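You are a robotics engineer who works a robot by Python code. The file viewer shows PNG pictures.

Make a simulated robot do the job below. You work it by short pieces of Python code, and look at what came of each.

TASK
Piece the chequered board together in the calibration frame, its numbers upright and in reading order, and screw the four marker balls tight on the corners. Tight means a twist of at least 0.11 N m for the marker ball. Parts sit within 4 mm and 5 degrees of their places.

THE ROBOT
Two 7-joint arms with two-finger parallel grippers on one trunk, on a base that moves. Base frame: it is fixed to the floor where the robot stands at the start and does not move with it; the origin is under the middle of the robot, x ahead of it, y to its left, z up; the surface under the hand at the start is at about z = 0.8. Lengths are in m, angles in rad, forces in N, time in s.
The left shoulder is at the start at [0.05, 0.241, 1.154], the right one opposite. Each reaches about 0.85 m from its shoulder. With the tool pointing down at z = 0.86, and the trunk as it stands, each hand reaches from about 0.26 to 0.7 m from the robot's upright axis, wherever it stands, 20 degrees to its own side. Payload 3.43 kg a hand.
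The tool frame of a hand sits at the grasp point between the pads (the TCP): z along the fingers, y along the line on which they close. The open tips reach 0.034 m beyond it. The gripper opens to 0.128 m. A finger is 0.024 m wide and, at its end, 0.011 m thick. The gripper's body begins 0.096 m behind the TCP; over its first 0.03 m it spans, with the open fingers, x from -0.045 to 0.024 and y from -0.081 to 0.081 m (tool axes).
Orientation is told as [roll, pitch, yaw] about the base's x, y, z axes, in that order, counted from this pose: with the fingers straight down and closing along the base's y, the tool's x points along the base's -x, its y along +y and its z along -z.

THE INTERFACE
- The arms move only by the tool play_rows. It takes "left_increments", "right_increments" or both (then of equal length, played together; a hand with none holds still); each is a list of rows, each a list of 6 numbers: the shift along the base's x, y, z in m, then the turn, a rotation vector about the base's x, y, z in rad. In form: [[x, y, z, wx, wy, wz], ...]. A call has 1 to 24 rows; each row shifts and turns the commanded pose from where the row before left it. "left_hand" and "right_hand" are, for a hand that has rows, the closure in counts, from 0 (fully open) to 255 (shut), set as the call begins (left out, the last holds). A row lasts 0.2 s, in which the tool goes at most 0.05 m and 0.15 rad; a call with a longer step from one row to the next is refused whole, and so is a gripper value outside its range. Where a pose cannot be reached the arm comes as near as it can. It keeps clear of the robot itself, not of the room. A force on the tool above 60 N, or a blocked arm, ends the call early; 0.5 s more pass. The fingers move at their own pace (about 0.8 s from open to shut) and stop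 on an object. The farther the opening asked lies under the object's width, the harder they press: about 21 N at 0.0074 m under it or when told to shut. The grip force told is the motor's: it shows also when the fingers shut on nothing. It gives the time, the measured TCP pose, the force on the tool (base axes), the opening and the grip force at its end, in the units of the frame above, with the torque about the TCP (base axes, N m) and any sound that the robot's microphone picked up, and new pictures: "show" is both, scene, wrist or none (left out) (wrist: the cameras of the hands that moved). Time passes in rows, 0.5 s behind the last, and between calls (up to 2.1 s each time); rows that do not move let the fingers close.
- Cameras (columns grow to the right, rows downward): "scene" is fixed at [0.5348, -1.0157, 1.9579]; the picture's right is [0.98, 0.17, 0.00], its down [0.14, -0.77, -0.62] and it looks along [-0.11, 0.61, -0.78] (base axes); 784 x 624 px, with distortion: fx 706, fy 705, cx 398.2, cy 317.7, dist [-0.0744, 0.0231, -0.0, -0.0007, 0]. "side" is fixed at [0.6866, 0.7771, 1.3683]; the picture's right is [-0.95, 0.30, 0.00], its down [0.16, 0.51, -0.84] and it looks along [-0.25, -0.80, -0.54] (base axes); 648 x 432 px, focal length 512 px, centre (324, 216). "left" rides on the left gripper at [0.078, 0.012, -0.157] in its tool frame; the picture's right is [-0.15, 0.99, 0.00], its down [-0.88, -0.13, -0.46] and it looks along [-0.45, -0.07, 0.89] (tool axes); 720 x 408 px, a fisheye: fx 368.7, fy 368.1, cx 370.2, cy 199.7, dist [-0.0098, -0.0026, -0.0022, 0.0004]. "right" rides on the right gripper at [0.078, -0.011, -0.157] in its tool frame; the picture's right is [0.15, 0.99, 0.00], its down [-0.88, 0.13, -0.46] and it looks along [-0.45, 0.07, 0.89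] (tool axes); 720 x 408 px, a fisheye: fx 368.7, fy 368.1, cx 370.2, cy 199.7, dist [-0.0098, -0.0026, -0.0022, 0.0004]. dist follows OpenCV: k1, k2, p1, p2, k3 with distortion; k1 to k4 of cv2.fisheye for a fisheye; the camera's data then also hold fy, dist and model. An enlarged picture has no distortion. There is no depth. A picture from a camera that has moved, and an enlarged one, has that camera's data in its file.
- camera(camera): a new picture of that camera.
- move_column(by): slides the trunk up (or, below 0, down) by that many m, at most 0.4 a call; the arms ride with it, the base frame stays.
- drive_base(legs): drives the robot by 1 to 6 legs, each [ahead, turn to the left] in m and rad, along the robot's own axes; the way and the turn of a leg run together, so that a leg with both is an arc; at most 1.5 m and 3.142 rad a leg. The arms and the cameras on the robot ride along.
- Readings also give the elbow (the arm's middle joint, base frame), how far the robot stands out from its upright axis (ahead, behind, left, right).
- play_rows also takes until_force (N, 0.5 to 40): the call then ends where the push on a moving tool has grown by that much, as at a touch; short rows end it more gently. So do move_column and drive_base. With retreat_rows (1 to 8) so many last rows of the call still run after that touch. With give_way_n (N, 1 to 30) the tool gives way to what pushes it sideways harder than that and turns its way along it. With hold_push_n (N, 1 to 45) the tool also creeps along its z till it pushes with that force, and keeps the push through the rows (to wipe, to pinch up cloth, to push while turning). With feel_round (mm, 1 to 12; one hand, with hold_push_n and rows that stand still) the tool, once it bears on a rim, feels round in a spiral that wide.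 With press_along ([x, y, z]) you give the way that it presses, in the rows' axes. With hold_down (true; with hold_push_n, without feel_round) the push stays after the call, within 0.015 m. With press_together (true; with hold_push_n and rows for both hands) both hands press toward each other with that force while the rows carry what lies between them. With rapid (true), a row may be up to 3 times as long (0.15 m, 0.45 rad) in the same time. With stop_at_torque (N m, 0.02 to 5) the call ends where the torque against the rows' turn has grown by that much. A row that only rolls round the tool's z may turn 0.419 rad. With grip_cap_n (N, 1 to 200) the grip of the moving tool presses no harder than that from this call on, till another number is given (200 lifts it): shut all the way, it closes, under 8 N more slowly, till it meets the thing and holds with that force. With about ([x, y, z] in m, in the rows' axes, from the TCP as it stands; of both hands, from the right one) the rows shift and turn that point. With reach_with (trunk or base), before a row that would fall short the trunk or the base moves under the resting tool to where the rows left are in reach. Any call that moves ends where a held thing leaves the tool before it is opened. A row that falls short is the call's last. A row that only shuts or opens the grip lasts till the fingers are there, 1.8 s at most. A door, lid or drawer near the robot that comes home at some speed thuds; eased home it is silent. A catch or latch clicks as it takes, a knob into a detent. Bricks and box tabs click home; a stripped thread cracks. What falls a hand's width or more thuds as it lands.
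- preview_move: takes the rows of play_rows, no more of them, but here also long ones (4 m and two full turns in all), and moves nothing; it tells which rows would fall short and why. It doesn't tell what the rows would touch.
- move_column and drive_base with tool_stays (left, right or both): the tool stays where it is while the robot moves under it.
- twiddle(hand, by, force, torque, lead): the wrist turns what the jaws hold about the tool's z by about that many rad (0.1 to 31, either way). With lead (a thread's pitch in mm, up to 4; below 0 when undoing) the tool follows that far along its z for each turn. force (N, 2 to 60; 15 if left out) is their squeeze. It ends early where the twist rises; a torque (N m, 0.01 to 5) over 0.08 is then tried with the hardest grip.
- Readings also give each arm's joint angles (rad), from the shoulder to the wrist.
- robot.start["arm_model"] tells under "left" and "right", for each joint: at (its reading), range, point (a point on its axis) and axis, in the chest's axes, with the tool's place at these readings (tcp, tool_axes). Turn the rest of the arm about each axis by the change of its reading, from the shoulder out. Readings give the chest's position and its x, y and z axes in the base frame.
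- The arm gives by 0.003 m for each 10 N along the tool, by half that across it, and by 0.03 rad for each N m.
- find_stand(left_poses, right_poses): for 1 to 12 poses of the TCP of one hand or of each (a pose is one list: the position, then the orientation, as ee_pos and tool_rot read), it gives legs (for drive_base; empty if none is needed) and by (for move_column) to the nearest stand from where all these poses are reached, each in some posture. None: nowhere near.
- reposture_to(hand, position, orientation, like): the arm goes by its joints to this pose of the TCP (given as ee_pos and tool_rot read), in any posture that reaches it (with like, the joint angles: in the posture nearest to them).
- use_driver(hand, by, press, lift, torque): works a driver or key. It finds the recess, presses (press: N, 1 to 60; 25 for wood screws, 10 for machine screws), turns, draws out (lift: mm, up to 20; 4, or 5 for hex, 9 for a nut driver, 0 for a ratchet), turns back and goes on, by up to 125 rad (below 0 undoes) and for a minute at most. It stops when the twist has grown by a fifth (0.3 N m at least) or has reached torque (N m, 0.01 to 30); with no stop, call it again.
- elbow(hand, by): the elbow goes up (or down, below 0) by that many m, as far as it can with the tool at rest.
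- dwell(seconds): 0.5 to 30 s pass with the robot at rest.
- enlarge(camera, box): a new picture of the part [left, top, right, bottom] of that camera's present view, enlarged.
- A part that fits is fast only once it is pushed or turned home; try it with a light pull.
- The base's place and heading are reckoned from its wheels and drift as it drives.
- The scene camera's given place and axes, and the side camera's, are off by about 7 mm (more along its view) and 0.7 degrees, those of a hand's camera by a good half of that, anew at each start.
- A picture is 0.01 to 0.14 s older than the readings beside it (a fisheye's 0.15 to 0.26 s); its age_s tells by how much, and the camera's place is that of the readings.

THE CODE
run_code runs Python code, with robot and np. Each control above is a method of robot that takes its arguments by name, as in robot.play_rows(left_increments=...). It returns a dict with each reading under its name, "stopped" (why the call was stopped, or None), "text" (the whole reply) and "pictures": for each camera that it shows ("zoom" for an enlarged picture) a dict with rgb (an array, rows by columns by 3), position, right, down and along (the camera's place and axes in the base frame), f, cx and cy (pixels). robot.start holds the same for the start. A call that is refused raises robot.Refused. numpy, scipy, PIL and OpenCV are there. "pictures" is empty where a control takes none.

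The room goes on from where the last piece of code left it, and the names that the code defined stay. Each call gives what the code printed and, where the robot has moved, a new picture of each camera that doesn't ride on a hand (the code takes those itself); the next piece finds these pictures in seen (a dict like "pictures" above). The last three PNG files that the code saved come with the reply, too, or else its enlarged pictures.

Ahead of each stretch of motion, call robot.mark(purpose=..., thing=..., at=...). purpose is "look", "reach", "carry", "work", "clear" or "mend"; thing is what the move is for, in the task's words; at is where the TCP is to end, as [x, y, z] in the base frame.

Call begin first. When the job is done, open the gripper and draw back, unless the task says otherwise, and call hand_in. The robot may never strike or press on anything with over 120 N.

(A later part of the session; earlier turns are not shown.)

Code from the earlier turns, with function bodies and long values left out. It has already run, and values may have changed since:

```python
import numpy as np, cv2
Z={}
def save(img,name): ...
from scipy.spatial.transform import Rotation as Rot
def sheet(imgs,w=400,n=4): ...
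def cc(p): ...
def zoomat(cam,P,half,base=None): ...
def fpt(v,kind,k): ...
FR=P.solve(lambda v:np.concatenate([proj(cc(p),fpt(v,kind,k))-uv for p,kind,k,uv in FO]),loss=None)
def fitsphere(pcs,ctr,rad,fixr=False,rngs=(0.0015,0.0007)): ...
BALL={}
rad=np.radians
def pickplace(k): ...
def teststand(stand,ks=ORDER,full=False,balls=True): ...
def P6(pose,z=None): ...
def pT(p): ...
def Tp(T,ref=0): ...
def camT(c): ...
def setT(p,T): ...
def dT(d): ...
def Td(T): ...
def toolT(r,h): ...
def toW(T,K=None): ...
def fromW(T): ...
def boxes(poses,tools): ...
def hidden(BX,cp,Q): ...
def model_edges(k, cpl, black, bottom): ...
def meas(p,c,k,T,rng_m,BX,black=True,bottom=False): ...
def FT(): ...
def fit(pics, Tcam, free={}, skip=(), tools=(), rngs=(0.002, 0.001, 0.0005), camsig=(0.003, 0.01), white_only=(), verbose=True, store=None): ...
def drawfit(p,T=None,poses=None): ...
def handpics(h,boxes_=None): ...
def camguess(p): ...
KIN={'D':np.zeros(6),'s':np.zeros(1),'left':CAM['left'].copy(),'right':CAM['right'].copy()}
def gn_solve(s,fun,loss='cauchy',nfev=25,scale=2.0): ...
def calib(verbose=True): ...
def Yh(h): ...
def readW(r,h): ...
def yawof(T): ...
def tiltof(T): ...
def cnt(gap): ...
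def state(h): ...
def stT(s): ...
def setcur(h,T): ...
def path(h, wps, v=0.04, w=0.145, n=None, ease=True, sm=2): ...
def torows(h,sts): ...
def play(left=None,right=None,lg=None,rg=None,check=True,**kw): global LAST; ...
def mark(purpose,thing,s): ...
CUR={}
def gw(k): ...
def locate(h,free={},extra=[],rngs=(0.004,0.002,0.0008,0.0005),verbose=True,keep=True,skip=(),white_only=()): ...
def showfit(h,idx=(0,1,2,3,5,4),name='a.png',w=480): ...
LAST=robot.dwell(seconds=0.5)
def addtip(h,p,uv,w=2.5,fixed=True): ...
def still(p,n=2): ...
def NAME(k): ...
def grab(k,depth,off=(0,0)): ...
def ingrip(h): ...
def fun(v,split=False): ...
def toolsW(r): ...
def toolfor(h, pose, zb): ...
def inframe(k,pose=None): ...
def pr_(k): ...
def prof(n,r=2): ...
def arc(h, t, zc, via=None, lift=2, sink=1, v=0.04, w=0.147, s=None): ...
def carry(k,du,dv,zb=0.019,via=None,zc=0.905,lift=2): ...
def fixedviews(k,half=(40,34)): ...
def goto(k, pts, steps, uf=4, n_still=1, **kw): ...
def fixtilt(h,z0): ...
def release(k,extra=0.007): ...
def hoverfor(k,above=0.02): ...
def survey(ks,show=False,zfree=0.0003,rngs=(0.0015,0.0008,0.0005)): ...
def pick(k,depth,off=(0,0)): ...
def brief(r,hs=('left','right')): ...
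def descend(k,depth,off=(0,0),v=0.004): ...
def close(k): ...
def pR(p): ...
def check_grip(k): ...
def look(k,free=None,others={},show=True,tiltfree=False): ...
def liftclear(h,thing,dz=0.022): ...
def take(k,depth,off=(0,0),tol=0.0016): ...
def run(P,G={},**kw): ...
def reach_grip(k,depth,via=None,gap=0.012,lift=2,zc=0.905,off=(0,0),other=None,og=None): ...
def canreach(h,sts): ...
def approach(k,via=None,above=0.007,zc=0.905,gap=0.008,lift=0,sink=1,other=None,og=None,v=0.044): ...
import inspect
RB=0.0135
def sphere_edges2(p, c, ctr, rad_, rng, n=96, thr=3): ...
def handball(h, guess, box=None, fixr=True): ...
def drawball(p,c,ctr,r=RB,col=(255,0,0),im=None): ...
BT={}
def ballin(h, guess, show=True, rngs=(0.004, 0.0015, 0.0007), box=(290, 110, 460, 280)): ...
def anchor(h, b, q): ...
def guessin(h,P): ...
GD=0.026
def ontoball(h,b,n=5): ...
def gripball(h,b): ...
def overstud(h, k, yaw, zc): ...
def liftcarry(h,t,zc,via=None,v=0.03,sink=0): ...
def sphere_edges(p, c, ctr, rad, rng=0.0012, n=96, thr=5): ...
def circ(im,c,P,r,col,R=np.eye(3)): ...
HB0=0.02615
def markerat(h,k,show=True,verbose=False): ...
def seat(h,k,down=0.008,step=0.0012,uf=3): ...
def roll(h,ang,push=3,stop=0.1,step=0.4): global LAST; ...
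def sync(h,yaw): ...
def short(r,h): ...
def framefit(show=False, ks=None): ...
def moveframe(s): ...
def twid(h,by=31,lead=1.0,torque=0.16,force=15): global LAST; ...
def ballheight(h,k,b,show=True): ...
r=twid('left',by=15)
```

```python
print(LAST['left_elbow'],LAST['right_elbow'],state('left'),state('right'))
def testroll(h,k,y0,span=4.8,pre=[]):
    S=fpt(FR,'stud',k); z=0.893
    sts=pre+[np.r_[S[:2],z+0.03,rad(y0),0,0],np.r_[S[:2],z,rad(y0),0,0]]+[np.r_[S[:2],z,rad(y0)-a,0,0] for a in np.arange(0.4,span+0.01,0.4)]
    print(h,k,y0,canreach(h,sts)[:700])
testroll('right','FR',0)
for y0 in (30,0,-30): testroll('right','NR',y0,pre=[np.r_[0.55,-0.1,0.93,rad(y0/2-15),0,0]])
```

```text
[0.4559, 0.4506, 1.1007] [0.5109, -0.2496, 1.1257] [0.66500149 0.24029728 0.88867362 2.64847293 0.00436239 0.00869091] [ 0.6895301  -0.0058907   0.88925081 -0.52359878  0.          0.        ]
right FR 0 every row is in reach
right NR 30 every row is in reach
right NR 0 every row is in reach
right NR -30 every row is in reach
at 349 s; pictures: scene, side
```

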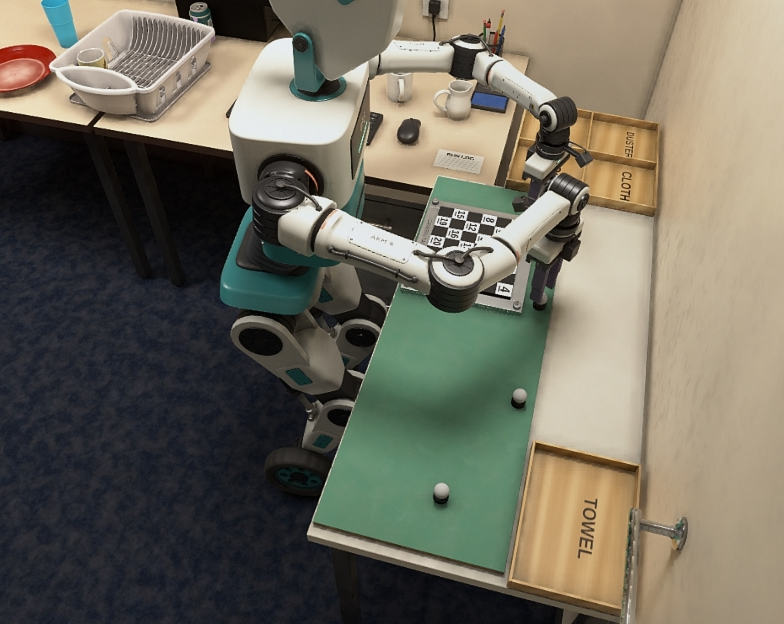

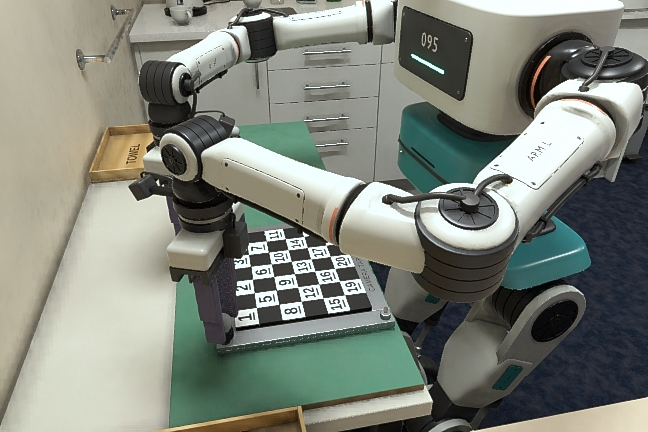

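```python
PK=np.r_[0.40,0.58,1.0,rad(150),0,0]
s=state('left'); pl=[s+[0,0,dz,0,0,0] for dz in(0.006,0.02,0.04)]; pl+=arc('left',PK,1.0,lift=0,sink=0,v=0.044,s=pl[-1]); 
for x in pl: print(x.round(3))
print(canreach('left',pl)[:300])
S=fpt(FR,'stud','NL'); z=0.893
for y0 in (60,30,0):
    sts=[np.r_[0.69,-0.01,0.93,rad(-30),0,0]]*2+[np.r_[0.55,0.1,0.93,rad(y0/2-15),0,0],np.r_[S[:2],z+0.03,rad(y0),0,0],np.r_[S[:2],z,rad(y0),0,0]]+[np.r_[S[:2],z,rad(y0)-a,0,0] for a in np.arange(0.4,4.81,0.4)]
    L=[pl[2]]+[PK]*(len(sts)-1)
    print(y0,robot.preview_move(left_increments=torows('left',L),right_increments=torows('right',sts))['text'][:600])
q=ballin('right',guessin('right',BALL['B']))
```

```text
[0.665 0.24  0.895 2.648 0.004 0.009]
[0.665 0.24  0.909 2.648 0.004 0.009]
[0.665 0.24  0.929 2.648 0.004 0.009]
[0.656 0.252 0.935 2.647 0.004 0.008]
[0.639 0.274 0.949 2.645 0.004 0.008]
[0.612 0.308 0.971 2.642 0.003 0.007]
[0.586 0.342 0.993 2.639 0.003 0.006]
[0.559 0.376 1.    2.636 0.003 0.005]
[0.533 0.41  1.    2.633 0.002 0.004]
[0.506 0.444 1.    2.63  0.002 0.003]
[0.48  0.478 1.    2.627 0.001 0.003]
[0.453 0.512 1.    2.624 0.001 0.002]
[0.427 0.546 1.    2.621 0.    0.001]
[0.409 0.569 1.    2.619 0.    0.   ]
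[0.4   0.58  1.    2.618 0.    0.   ]
every row is in reach
60 right hand would fall short: row 4, 5, 6, 7, 8, 9, 10, 11, 12, 13, 14, 15, 16, 17 (row 4: the arm would meet the robot's body; short by 0.021 m and 0.087 rad; no clear posture reaches the last pose from here; it does with the tool turned by [0.209, -0.157, 0.0] rad about the base axes; with reach_with the robot looks for a place from which the rows are in reach)
30 right hand would fall short: row 4, 5, 6, 7, 8, 9, 10, 11, 12, 13, 14, 15, 16, 17 (row 4: the arm would meet the robot's body; short by 0.022 m and 0.052 rad; no clear posture reaches the last pose from here; it does with the tool turned by [0.244, 0.105, 0.0] rad about the base axes; with reach_with the robot looks for a place from which the rows are in reach)
0 right hand would fall short: row 4, 5, 6, 7, 8, 9, 10, 11, 12, 13, 14, 15, 16, 17 (row 4: the arm would meet the robot's body; short by 0.022 m and 0.035 rad; no clear posture reaches the last pose from here; it does with the tool turned by [0.209, 0.175, 0.0] rad about the base axes; with reach_with the robot looks for a place from which the rows are in reach)
  ball in right tool: [-1.77  0.15 50.67] res 0.026 n [96]
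at 349 s; pictures: scene, side, a.png
```

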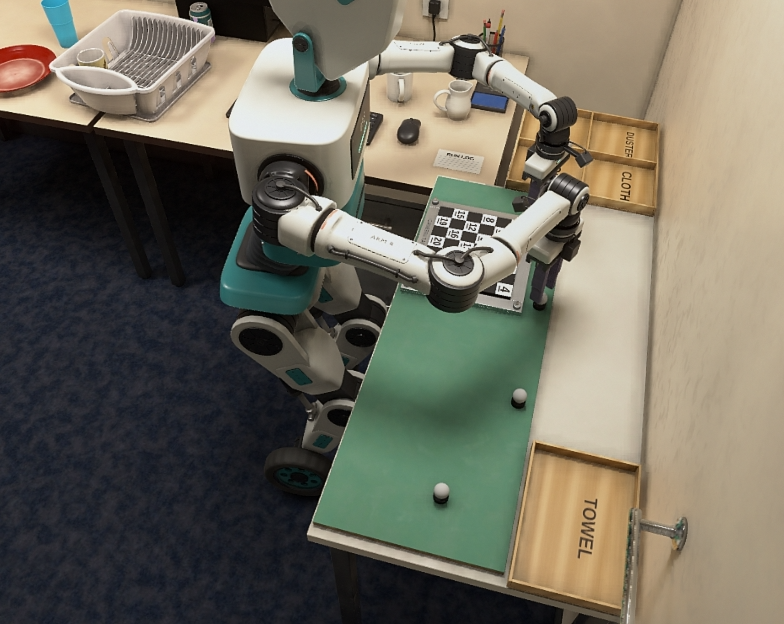

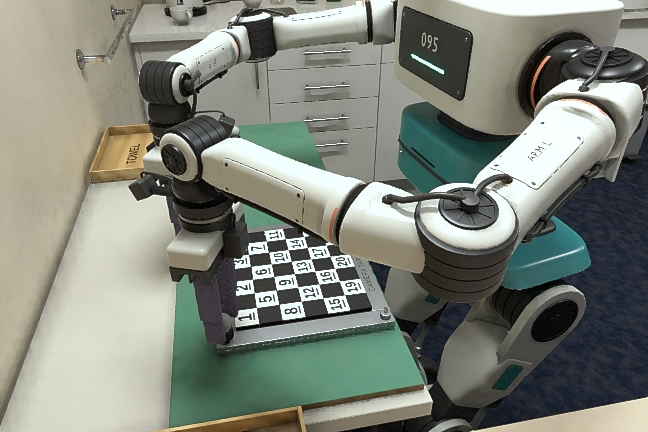

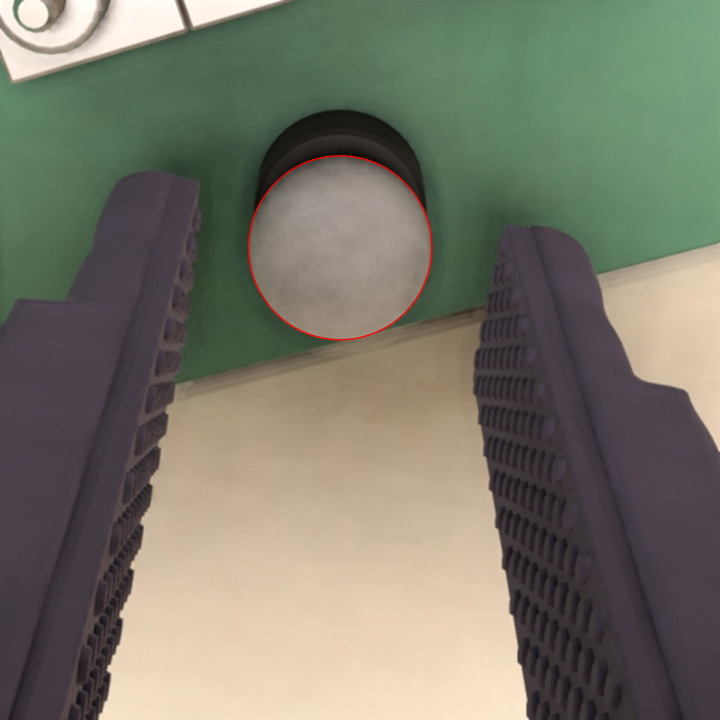

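```python
S=fpt(FR,'stud','NL'); z=0.893
s=state('left'); up=s+[0,0,0.045,0,0,0]
for y0 in (260,230,200):
    L=[up,np.r_[0.55,0.25,0.935,rad((y0+150)/2),0,0],np.r_[S[:2],z+0.03,rad(y0),0,0],np.r_[S[:2],z,rad(y0),0,0]]+[np.r_[S[:2],z,rad(y0)-a,0,0] for a in np.arange(0.4,4.01,0.4)]
    print('left NL',y0,canreach('left',L)[:500])
RC=np.r_[BALL['C'][:2],0.89,rad(-60),0,0]
for y0 in (200,150,100):
    L=[up,np.r_[0.67,0.15,0.935,rad((y0+150)/2),0,0],np.r_[BALL['B'][:2],0.90,rad(y0),0,0],np.r_[BALL['B'][:2],0.864,rad(y0),0,0]]
    print('left B',y0,robot.preview_move(left_increments=torows('left',L),right_increments=torows('right',[RC]*4))['text'][:500])
def basepose(st):
    T=fromW(stT(st),'right') if 'h' in inspect.signature(fromW).parameters else fromW(stT(st))
    return T
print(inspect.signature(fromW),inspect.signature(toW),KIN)
```

```text
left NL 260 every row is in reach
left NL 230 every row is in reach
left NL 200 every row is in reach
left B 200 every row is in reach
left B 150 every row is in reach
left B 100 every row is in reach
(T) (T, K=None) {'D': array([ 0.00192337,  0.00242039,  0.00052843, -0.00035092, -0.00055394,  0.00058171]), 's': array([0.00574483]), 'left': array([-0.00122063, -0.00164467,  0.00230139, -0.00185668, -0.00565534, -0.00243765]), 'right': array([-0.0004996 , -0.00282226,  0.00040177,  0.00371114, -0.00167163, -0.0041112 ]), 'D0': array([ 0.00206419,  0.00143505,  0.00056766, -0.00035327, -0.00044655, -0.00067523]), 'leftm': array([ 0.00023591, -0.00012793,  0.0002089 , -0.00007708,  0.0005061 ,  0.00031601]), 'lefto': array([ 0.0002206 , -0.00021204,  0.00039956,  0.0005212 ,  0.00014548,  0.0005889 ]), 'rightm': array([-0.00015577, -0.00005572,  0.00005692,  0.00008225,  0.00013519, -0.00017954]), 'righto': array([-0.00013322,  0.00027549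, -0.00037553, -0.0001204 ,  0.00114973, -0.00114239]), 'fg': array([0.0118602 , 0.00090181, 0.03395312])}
at 349 s; pictures: scene, side
```

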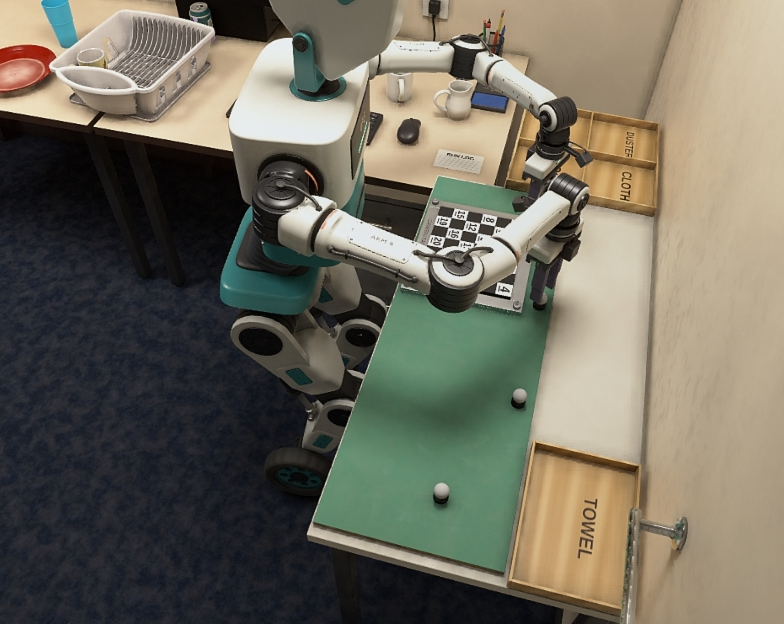

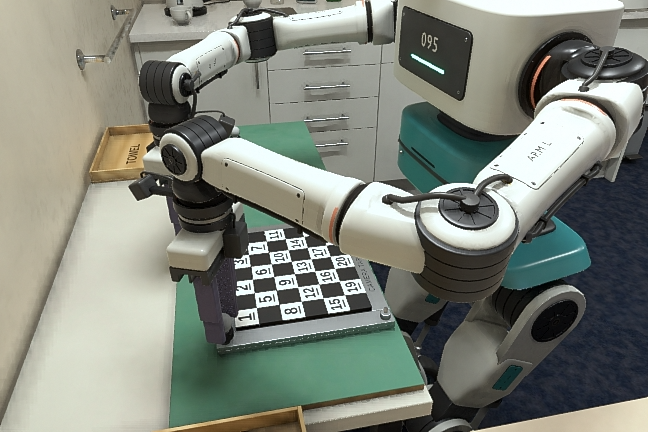

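```python
s=state('left'); tB=np.r_[BALL['B'][:2],BALL['B'][2]+0.034+0.017,rad(235),0,0]
pl=[s+[0,0,dz,0,0,0] for dz in(0.005,0.016,0.030)]; pl+=arc('left',tB,0.925,lift=0,sink=1,v=0.036,s=pl[-1])
tC=np.r_[BALL['C'][:2],BALL['C'][2]+0.034+0.017,rad(-30),0,0]
prC=arc('right',tC,0.905,lift=1,sink=1,v=0.036); print(len(pl),len(prC))
mark('reach','marker ball',tB)
r=run({'left':still(pl,3),'right':still(prC,3)}); print(r['stopped'])
qL=ballin('left',guessin('left',BALL['B']),show=False); a=Z['ballpic']; anchor('left','B',qL)
qR=ballin('right',guessin('right',BALL['C']),show=False); anchor('right','C',qR)
ps=zoomat('side',fpt(FR,'stud','FL')+[0,0,0.004],24)
ctr,rr,res,n=fitsphere([(ps,cc(ps))],BALL['A'].copy(),RB,fixr=True,rngs=(0.001,0.0006)); print(((ctr-BALL['A'])*1000).round(2),res,n)
save(sheet([a,Z['ballpic'],ps['rgb']],640,3),'a.png')
```

```text
16 12
 L t=352.8 read [ 0.6895 -0.0062  0.8888] dev [ 0.  -0.3 -0.5] F(up,left,z) [-0.2 -0.3 -0.2] Tq [-0.04, 0.03, -0.03] gap 0.0406 0.1 q [ 1.4 -0.3 -1.3  0.7 -1.9  1.6  1.9]
 R t=352.8 read [ 0.6579 -0.2576  0.8893] dev [-2.2  1.3  0. ] F(up,left,z) [-0.6 -1.1  0.1] Tq [0.02, -0.02, 0.01] gap 0.0393 0.0 q [ 1.4  1.  -1.4  1.6 -1.7  1.6 -2. ]
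None
  ball in left tool: [ 0.39  1.15 50.99] res 0.023 n [90]
  anchor shift [-1.17  0.34 -0.01]
  ball in right tool: [-2.65  0.11 51.56] res 0.026 n [96]
  anchor shift [-2.35  1.23  0.56]
[ 0.09 -0.59 -0.01] 0.02563323874081938 [94]
at 353 s; pictures: scene, side, a.png
```

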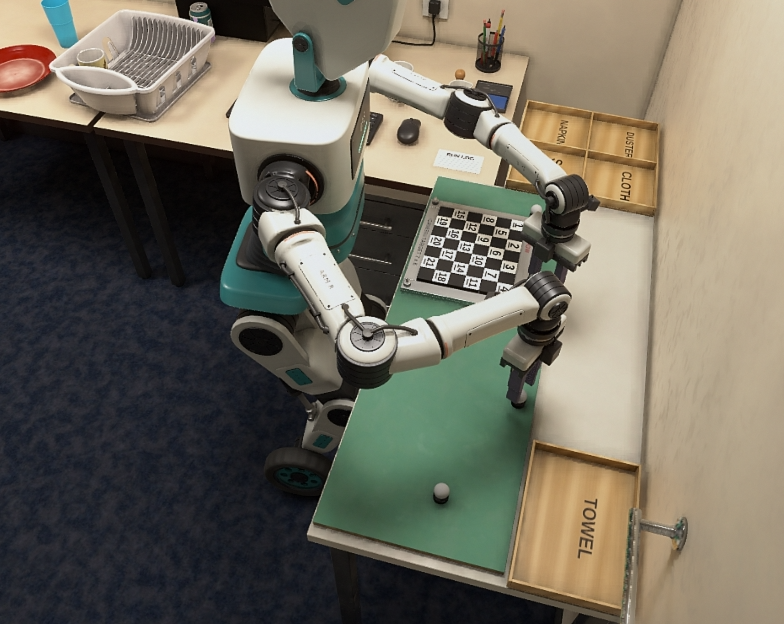

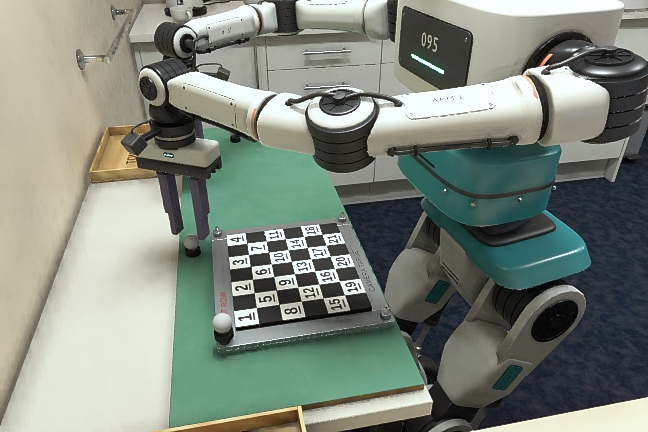

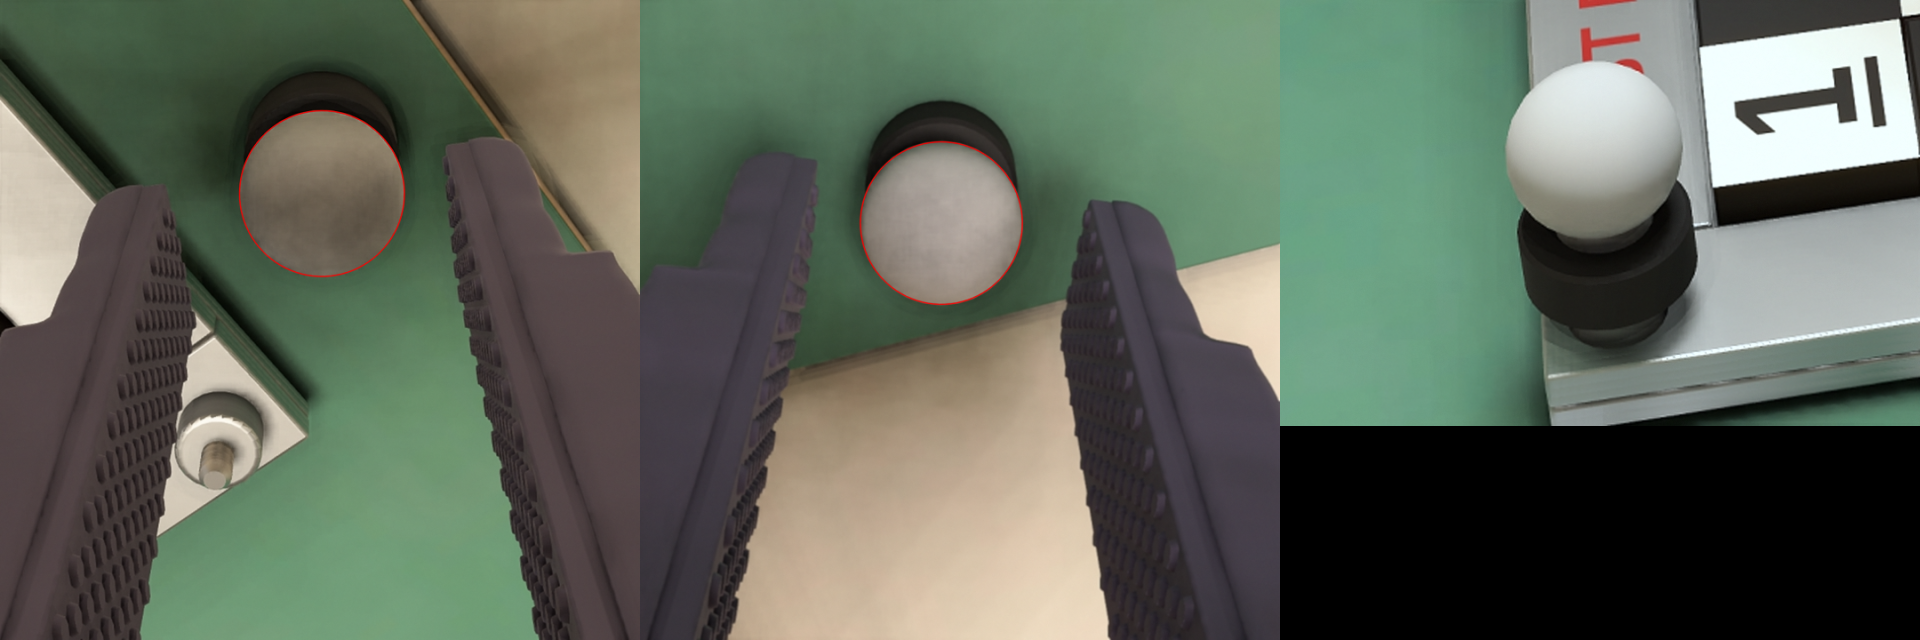

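```python
def downpath(h,b,n=5):
    s=state(h); t=np.r_[BALL[b][:2],BALL[b][2]+GD,s[3],0,0]; p=[]
    for i in range(n):
        q=s+(t-s)*min(1,(i+1)/max(1,n-2)); q[2]=s[2]+(t[2]-s[2])*[0.12,0.38,0.66,0.88,1][i]; p.append(q)
    return still(p,2)
pl=downpath('left','B'); mark('reach','marker ball',pl[-1])
r=run({'left':pl,'right':downpath('right','C')}); print(r['stopped'])
qL=ballin('left',[0,0,GD],show=False); a=Z['ballpic']; anchor('left','B',qL)
qR=ballin('right',[0,0,GD],show=False); anchor('right','C',qR)
save(sheet([a,Z['ballpic']],640,2),'a.png')
```

```text
L t=354.3 read [ 0.6899 -0.0068  0.8646] dev [ 0.4 -0.9  0.4] F(up,left,z) [-0.8 -0.1 -0.6] Tq [0.01, 0.0, 0.01] gap 0.0406 0.2 q [ 1.4 -0.3 -1.4  0.7 -1.9  1.6  1.8]
 R t=354.3 read [ 0.6617 -0.2596  0.8629] dev [ 1.5 -0.7 -1.3] F(up,left,z) [-0.2 -0.1  0.7] Tq [-0.02, -0.01, 0.03] gap 0.0393 0.1 q [ 1.4  1.  -1.5  1.6 -1.7  1.5 -2. ]
None
  ball in left tool: [ 0.2   0.01 26.82] res 0.023 n [67]
  anchor shift [-0.12 -0.16  0.82]
  ball in right tool: [ 0.6   0.   25.46] res 0.028 n [84]
  anchor shift [ 0.52 -0.3  -0.54]
at 354 s; pictures: scene, side, a.png
```

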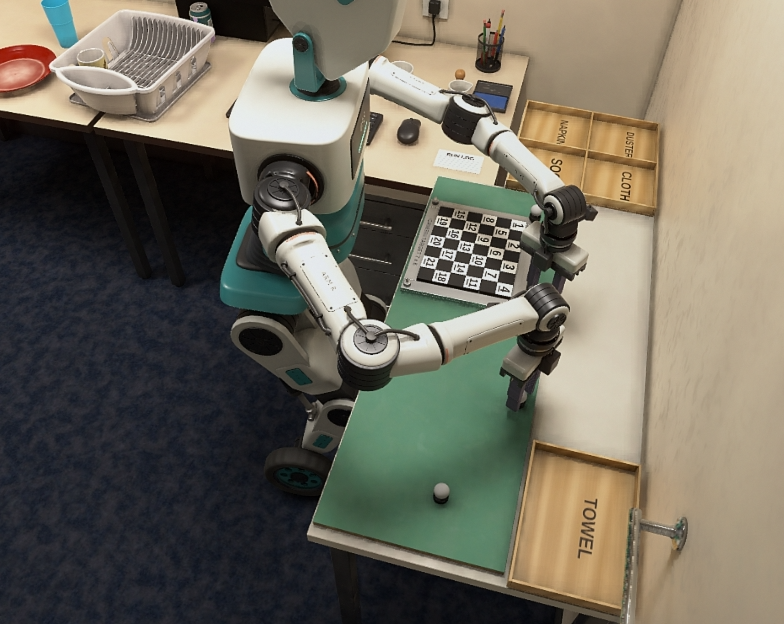

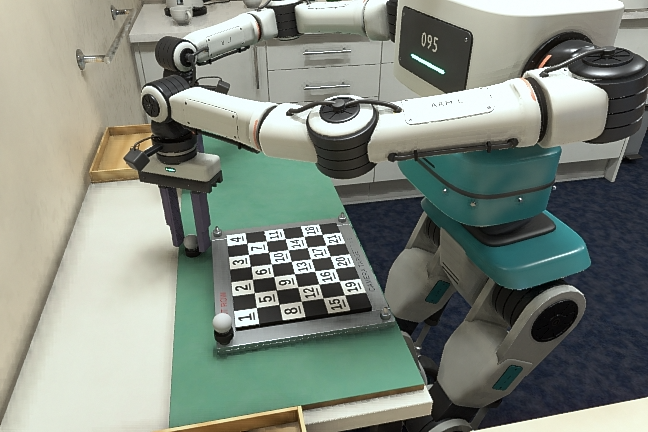

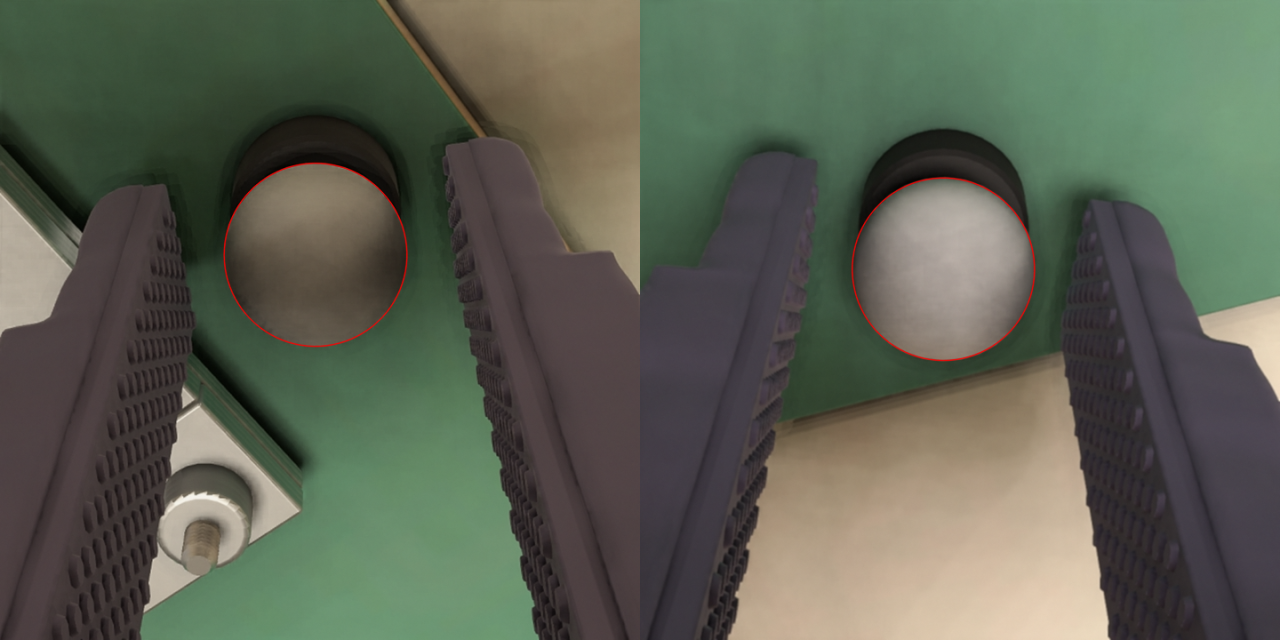

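```python
def closeon(hb):
    P={}
    for h,b in hb.items():
        s=state(h); t=s.copy(); t[:2]+=(BALL[b]-(CUR[h]@np.r_[0,0,GD,1])[:3])[:2]; P[h]=[t,t]
    r=play(**P,**{h[0]+'g':0.017 for h in hb},check=False); ims=[]
    for h,b in hb.items():
        BT[h]=ballin(h,[0,0,GD],rngs=(0.002,0.001,0.0006),show=False); ims.append(Z['ballpic']); anchor(h,b,BT[h])
    save(sheet(ims,640,2),'a.png'); return r
r=closeon({'left':'B','right':'C'})
tL=overstud('left','NL',rad(240),0.8745); pl=liftcarry('left',tL,0.915,via=(0.56,0.125),v=0.036,sink=1)
tR=overstud('right','FR',rad(15),0.8745); pR=liftcarry('right',tR,0.910,v=0.03,sink=1)
print(len(pl),len(pR))
for i in range(max(len(pl),len(pR)+3)):
    a=pl[min(i,len(pl)-1)]; b=pR[min(max(i-3,0),len(pR)-1)]; print(a[:4].round(3),b[:4].round(3),np.linalg.norm(a[:2]-b[:2]).round(3))
```

```text
L t=355.3 read [ 0.6905 -0.006   0.8651] dev [ 1.  -0.1  0.1] F(up,left,z) [-0.8  0.2  0.8] Tq [0.01, 0.01, 0.0] gap 0.0253 18.7 q [ 1.4 -0.3 -1.4  0.7 -1.9  1.6  1.8]
 R t=355.3 read [ 0.6599 -0.2602  0.8638] dev [-0.3 -1.3  0.1] F(up,left,z) [ 0.5 -0.1  1. ] Tq [0.0, 0.0, -0.05] gap 0.0255 17.8 q [ 1.4  1.  -1.5  1.6 -1.7  1.5 -2. ]
  ball in left tool: [ 0.05 -0.02 26.79] res 0.040 n [75]
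  anchor shift [-0.02 -0.05 -0.03]
  ball in right tool: [-0.04 -0.04 25.45] res 0.022 n [75]
  anchor shift [-0.02  0.05 -0.01]
17 14
[ 0.69  -0.006  0.868  4.102] [ 0.66  -0.259  0.867 -0.524] 0.255
[ 0.69  -0.006  0.875  4.102] [ 0.66  -0.259  0.867 -0.524] 0.255
[ 0.69  -0.006  0.887  4.102] [ 0.66  -0.259  0.867 -0.524] 0.255
[0.682 0.002 0.893 4.104] [ 0.66  -0.259  0.867 -0.524] 0.262
[0.666 0.018 0.907 4.109] [ 0.66  -0.259  0.874 -0.524] 0.277
[0.642 0.042 0.915 4.117] [ 0.66  -0.259  0.886 -0.524] 0.302
[0.618 0.066 0.915 4.125] [ 0.659 -0.249  0.892 -0.491] 0.318
[0.594 0.091 0.915 4.133] [ 0.658 -0.23   0.906 -0.425] 0.327
[0.57  0.115 0.915 4.141] [ 0.655 -0.202  0.91  -0.327] 0.328
[0.546 0.139 0.915 4.149] [ 0.653 -0.173  0.91  -0.229] 0.33
[0.523 0.163 0.915 4.157] [ 0.651 -0.145  0.91  -0.131] 0.334
[0.499 0.188 0.915 4.165] [ 0.648 -0.116  0.91  -0.033] 0.339
[0.475 0.212 0.915 4.173] [ 0.646 -0.087  0.91   0.065] 0.345
[0.452 0.237 0.915 4.181] [ 0.643 -0.059  0.91   0.164] 0.352
[0.436 0.253 0.915 4.186] [ 0.642 -0.04   0.91   0.229] 0.358
[0.428 0.261 0.906 4.189] [ 0.641 -0.03   0.905  0.262] 0.361
[0.428 0.261 0.901 4.189] [ 0.641 -0.03   0.9    0.262] 0.361
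at 355 s; pictures: scene, side, a.png
```

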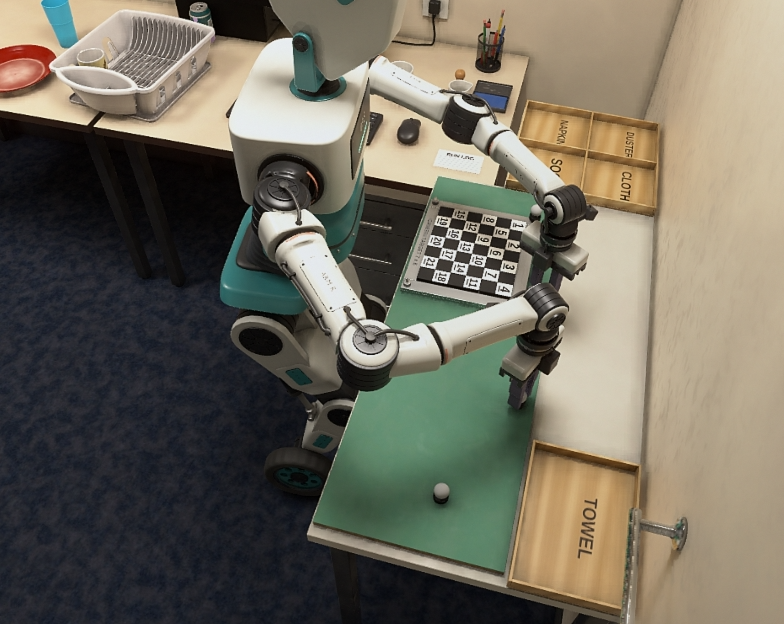

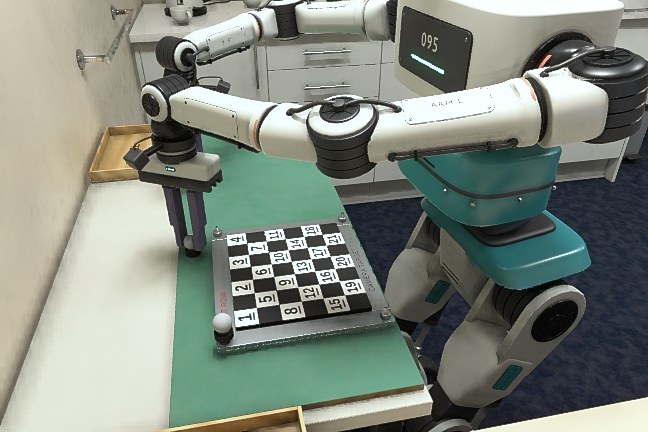

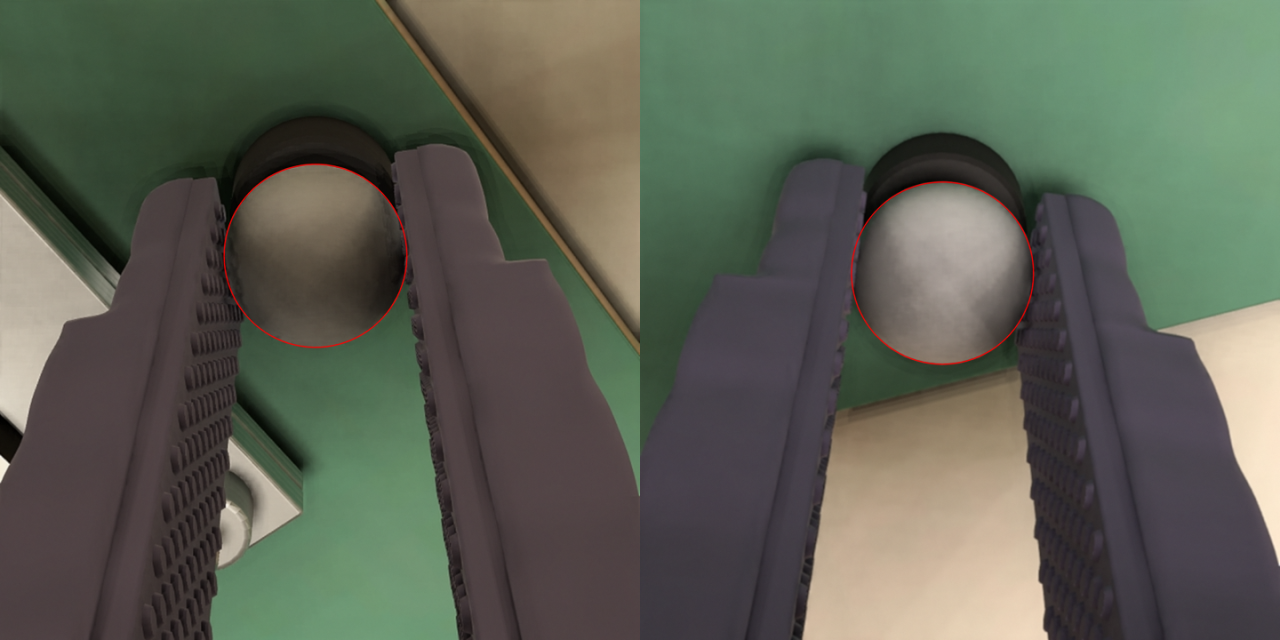

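```python
pR=liftcarry('right',tR,0.910,v=0.021,sink=1); print(len(pR),min(np.linalg.norm(pl[min(i,len(pl)-1)][:2]-pR[min(i,len(pR)-1)][:2]) for i in range(20)))
mark('carry','marker ball',tL)
r=run({'left':still(pl,3),'right':still(pR,3)}); print(r['stopped'])
BALL['B']=(CUR['left']@np.r_[BT['left'],1])[:3]; BALL['C']=(CUR['right']@np.r_[BT['right'],1])[:3]
def hovercheck(h,k,b):
    q=ballin(h,BT[h],rngs=(0.0015,0.0006),show=False); a=Z['ballpic']; BALL[b]=markerat(h,k,verbose=True); S=fpt(FR,'stud',k); ims=[a]
    for cam,hf in(('side',26),('scene',22)):
        ps=zoomat(cam,S+[0,0,0.010],hf); c=cc(ps); im=drawball(ps,c,BALL[b]); circ(im,c,BALL[b]-[0,0,HB0],0.0138,(255,255,0)); circ(im,c,np.r_[S[:2],0.8268],0.008,(0,255,255)); ims.append(im)
    return ims
save(sheet(hovercheck('left','NL','B')+hovercheck('right','FR','C'),620,3),'a.png')
```

```text
17 0.2545851533824191
 L t=359.4 read [0.4287 0.2609 0.9011] dev [ 0.4 -0.5 -0.2] F(up,left,z) [ 0.3 -0.2 -0.6] Tq [0.01, 0.0, -0.02] gap 0.025 17.8 q [ 1.3  1.  -1.3  2.5 -1.7  1.7  2.5]
 R t=359.4 read [ 0.641  -0.0293  0.9004] dev [0.  1.  0.5] F(up,left,z) [ 0.2 -0.3 -0.5] Tq [0.02, -0.01, 0.01] gap 0.0255 19.0 q [ 1.5  0.5 -1.5  1.6 -1.7  1.6 -2.3]
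None
  ball in left tool: [ 0.15 -0.02 26.48] res 0.031 n [91]
Traceback (most recent call last):
  File "code114", line 10, in <module>
    save(sheet(hovercheck('left','NL','B')+hovercheck('right','FR','C'),620,3),'a.png')
               ~~~~~~~~~~^^^^^^^^^^^^^^^^^
  File "code114", line 6, in hovercheck
    q=ballin(h,BT[h],rngs=(0.0015,0.0006),show=False); a=Z['ballpic']; BALL[b]=markerat(h,k,verbose=True); S=fpt(FR,'stud',k); ims=[a]
                                                                               ~~~~~~~~^^^^^^^^^^^^^^^^^^
  File "code100", line 3, in markerat
    locate(h,rngs=(0.003,0.0015,0.0007,0.0005),verbose=verbose)
    ~~~~~~^^^^^^^^^^^^^^^^^^^^^^^^^^^^^^^^^^^^^^^^^^^^^^^^^^^^^
TypeError: 'list' object is not callable
at 359 s; pictures: scene, side, 1539_zoom.png, 1540_zoom.png, 1541_zoom.png
```

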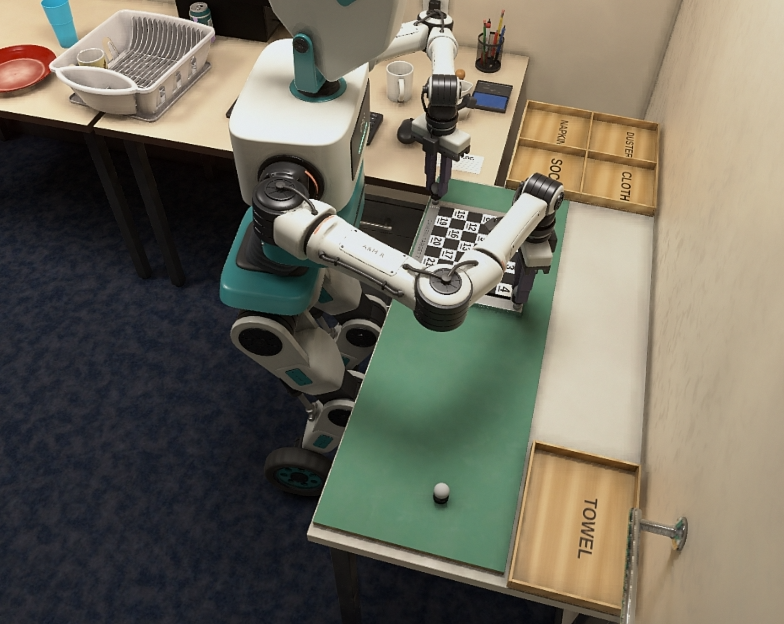

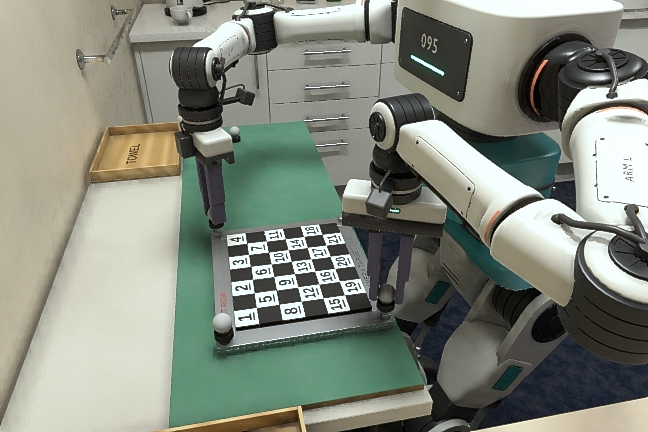

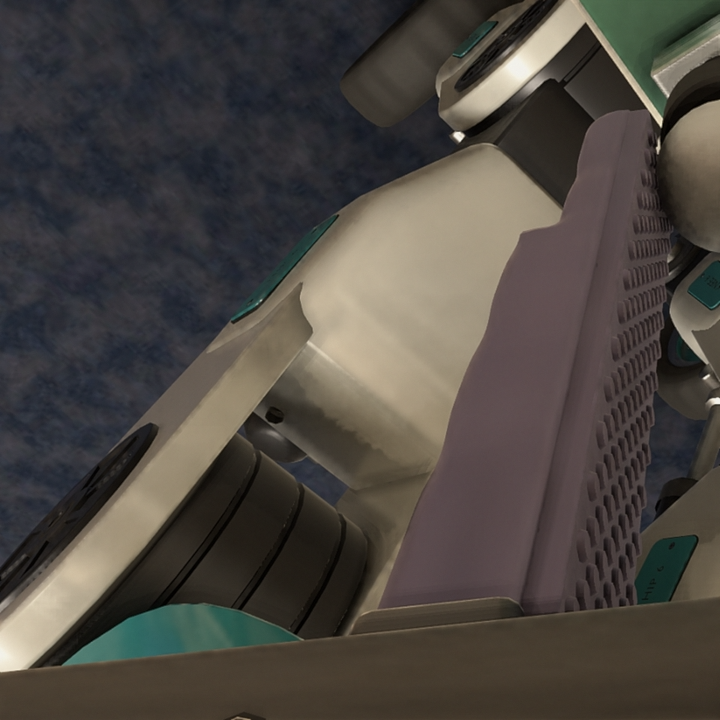

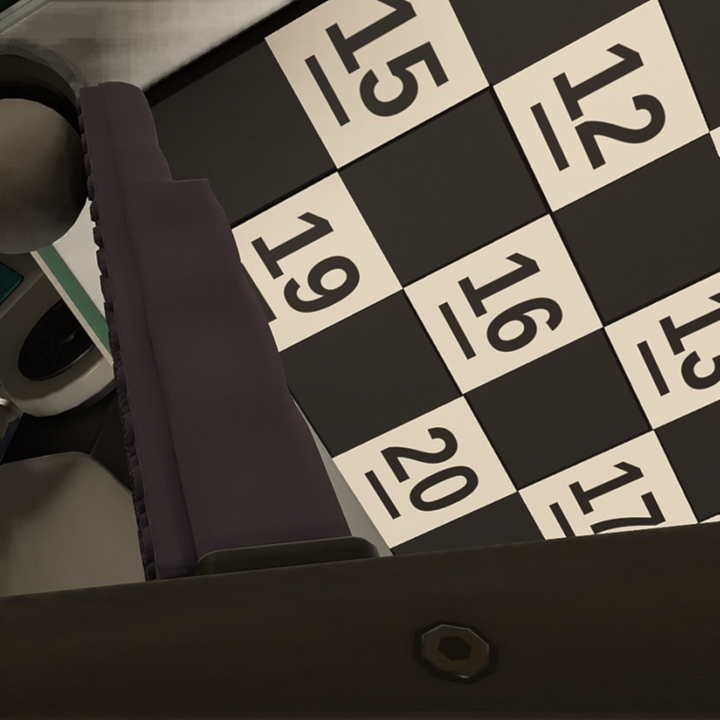

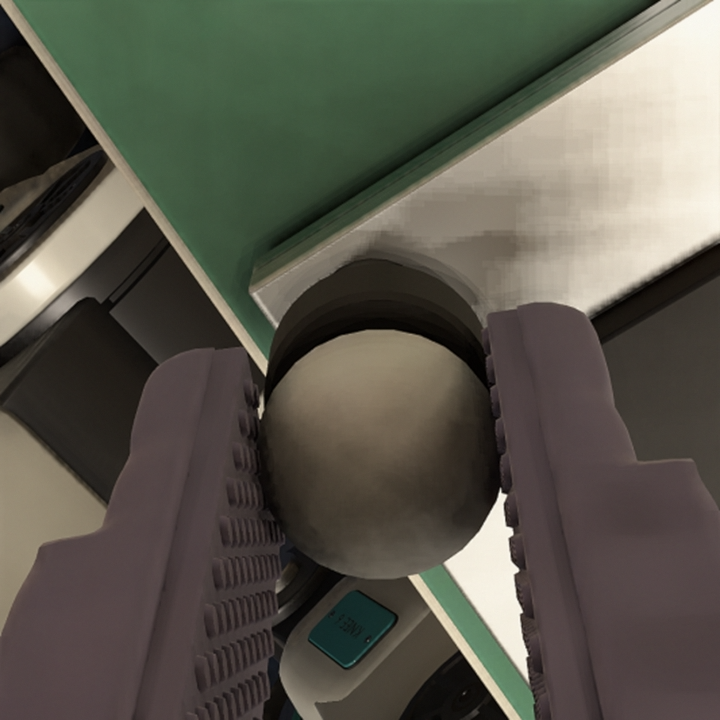

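```python
def pR(p): return Rot.from_rotvec([p[4],p[5],0]).as_matrix()@Rot.from_rotvec([0,0,p[2]]).as_matrix()
save(sheet(hovercheck('left','NL','B')+hovercheck('right','FR','C'),620,3),'a.png')
print(LAST['left_joint angles'],LAST['left_elbow'])
```

```text
ball in left tool: [ 0.16 -0.02 26.47] res 0.032 n [91]
  fit: le12:17/0.2 le19:6/0.1 le1:5/0.3 le6:2/0.3 le9:3/2.3 le8:4/0.3 le16:6/0.3 leF:3/0.7 le13:3/0.4 le17:2/0.2 le20:3/0.2
 left at [ 0.4291  0.2613  0.9     4.1932 -0.0018 -0.0002] vs cmd mm [ 0.69  0.19 -0.71] rot [-0.0017  0.0006  0.0018] sd [0.06 0.04 0.12 0.58 0.48 0.28]
  marker vs stud NL: xy [ 0.87 -0.07] foot 2.08 mm over the stud top; tilt [-0.0018 -0.0002]
  ball in right tool: [-0.01  0.01 25.44] res 0.027 n [80]
  fit: ri4:12/0.1 riF:12/0.2 ri1:5/0.6 ri3:14/0.4 ri6:6/0.4 ri9:3/2.1 ri10:8/0.3 ri13:2/0.1 ri14:4/0.2 ri17:2/0.4 ri18:1/0.2
 right at [ 0.6406 -0.0291  0.9002  0.2575 -0.0002  0.0019] vs cmd mm [-0.37  1.25  0.22] rot [-0.0002  0.0019 -0.0043] sd [0.06 0.03 0.1  0.56 0.57 0.23]
  marker vs stud FR: xy [-0.42  1.24] foot 3.56 mm over the stud top; tilt [-0.0002  0.0019]
[1.265, 0.951, -1.339, 2.456, -1.698, 1.695, 2.485] [0.366, 0.5492, 1.0984]
at 359 s; pictures: a.png
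```

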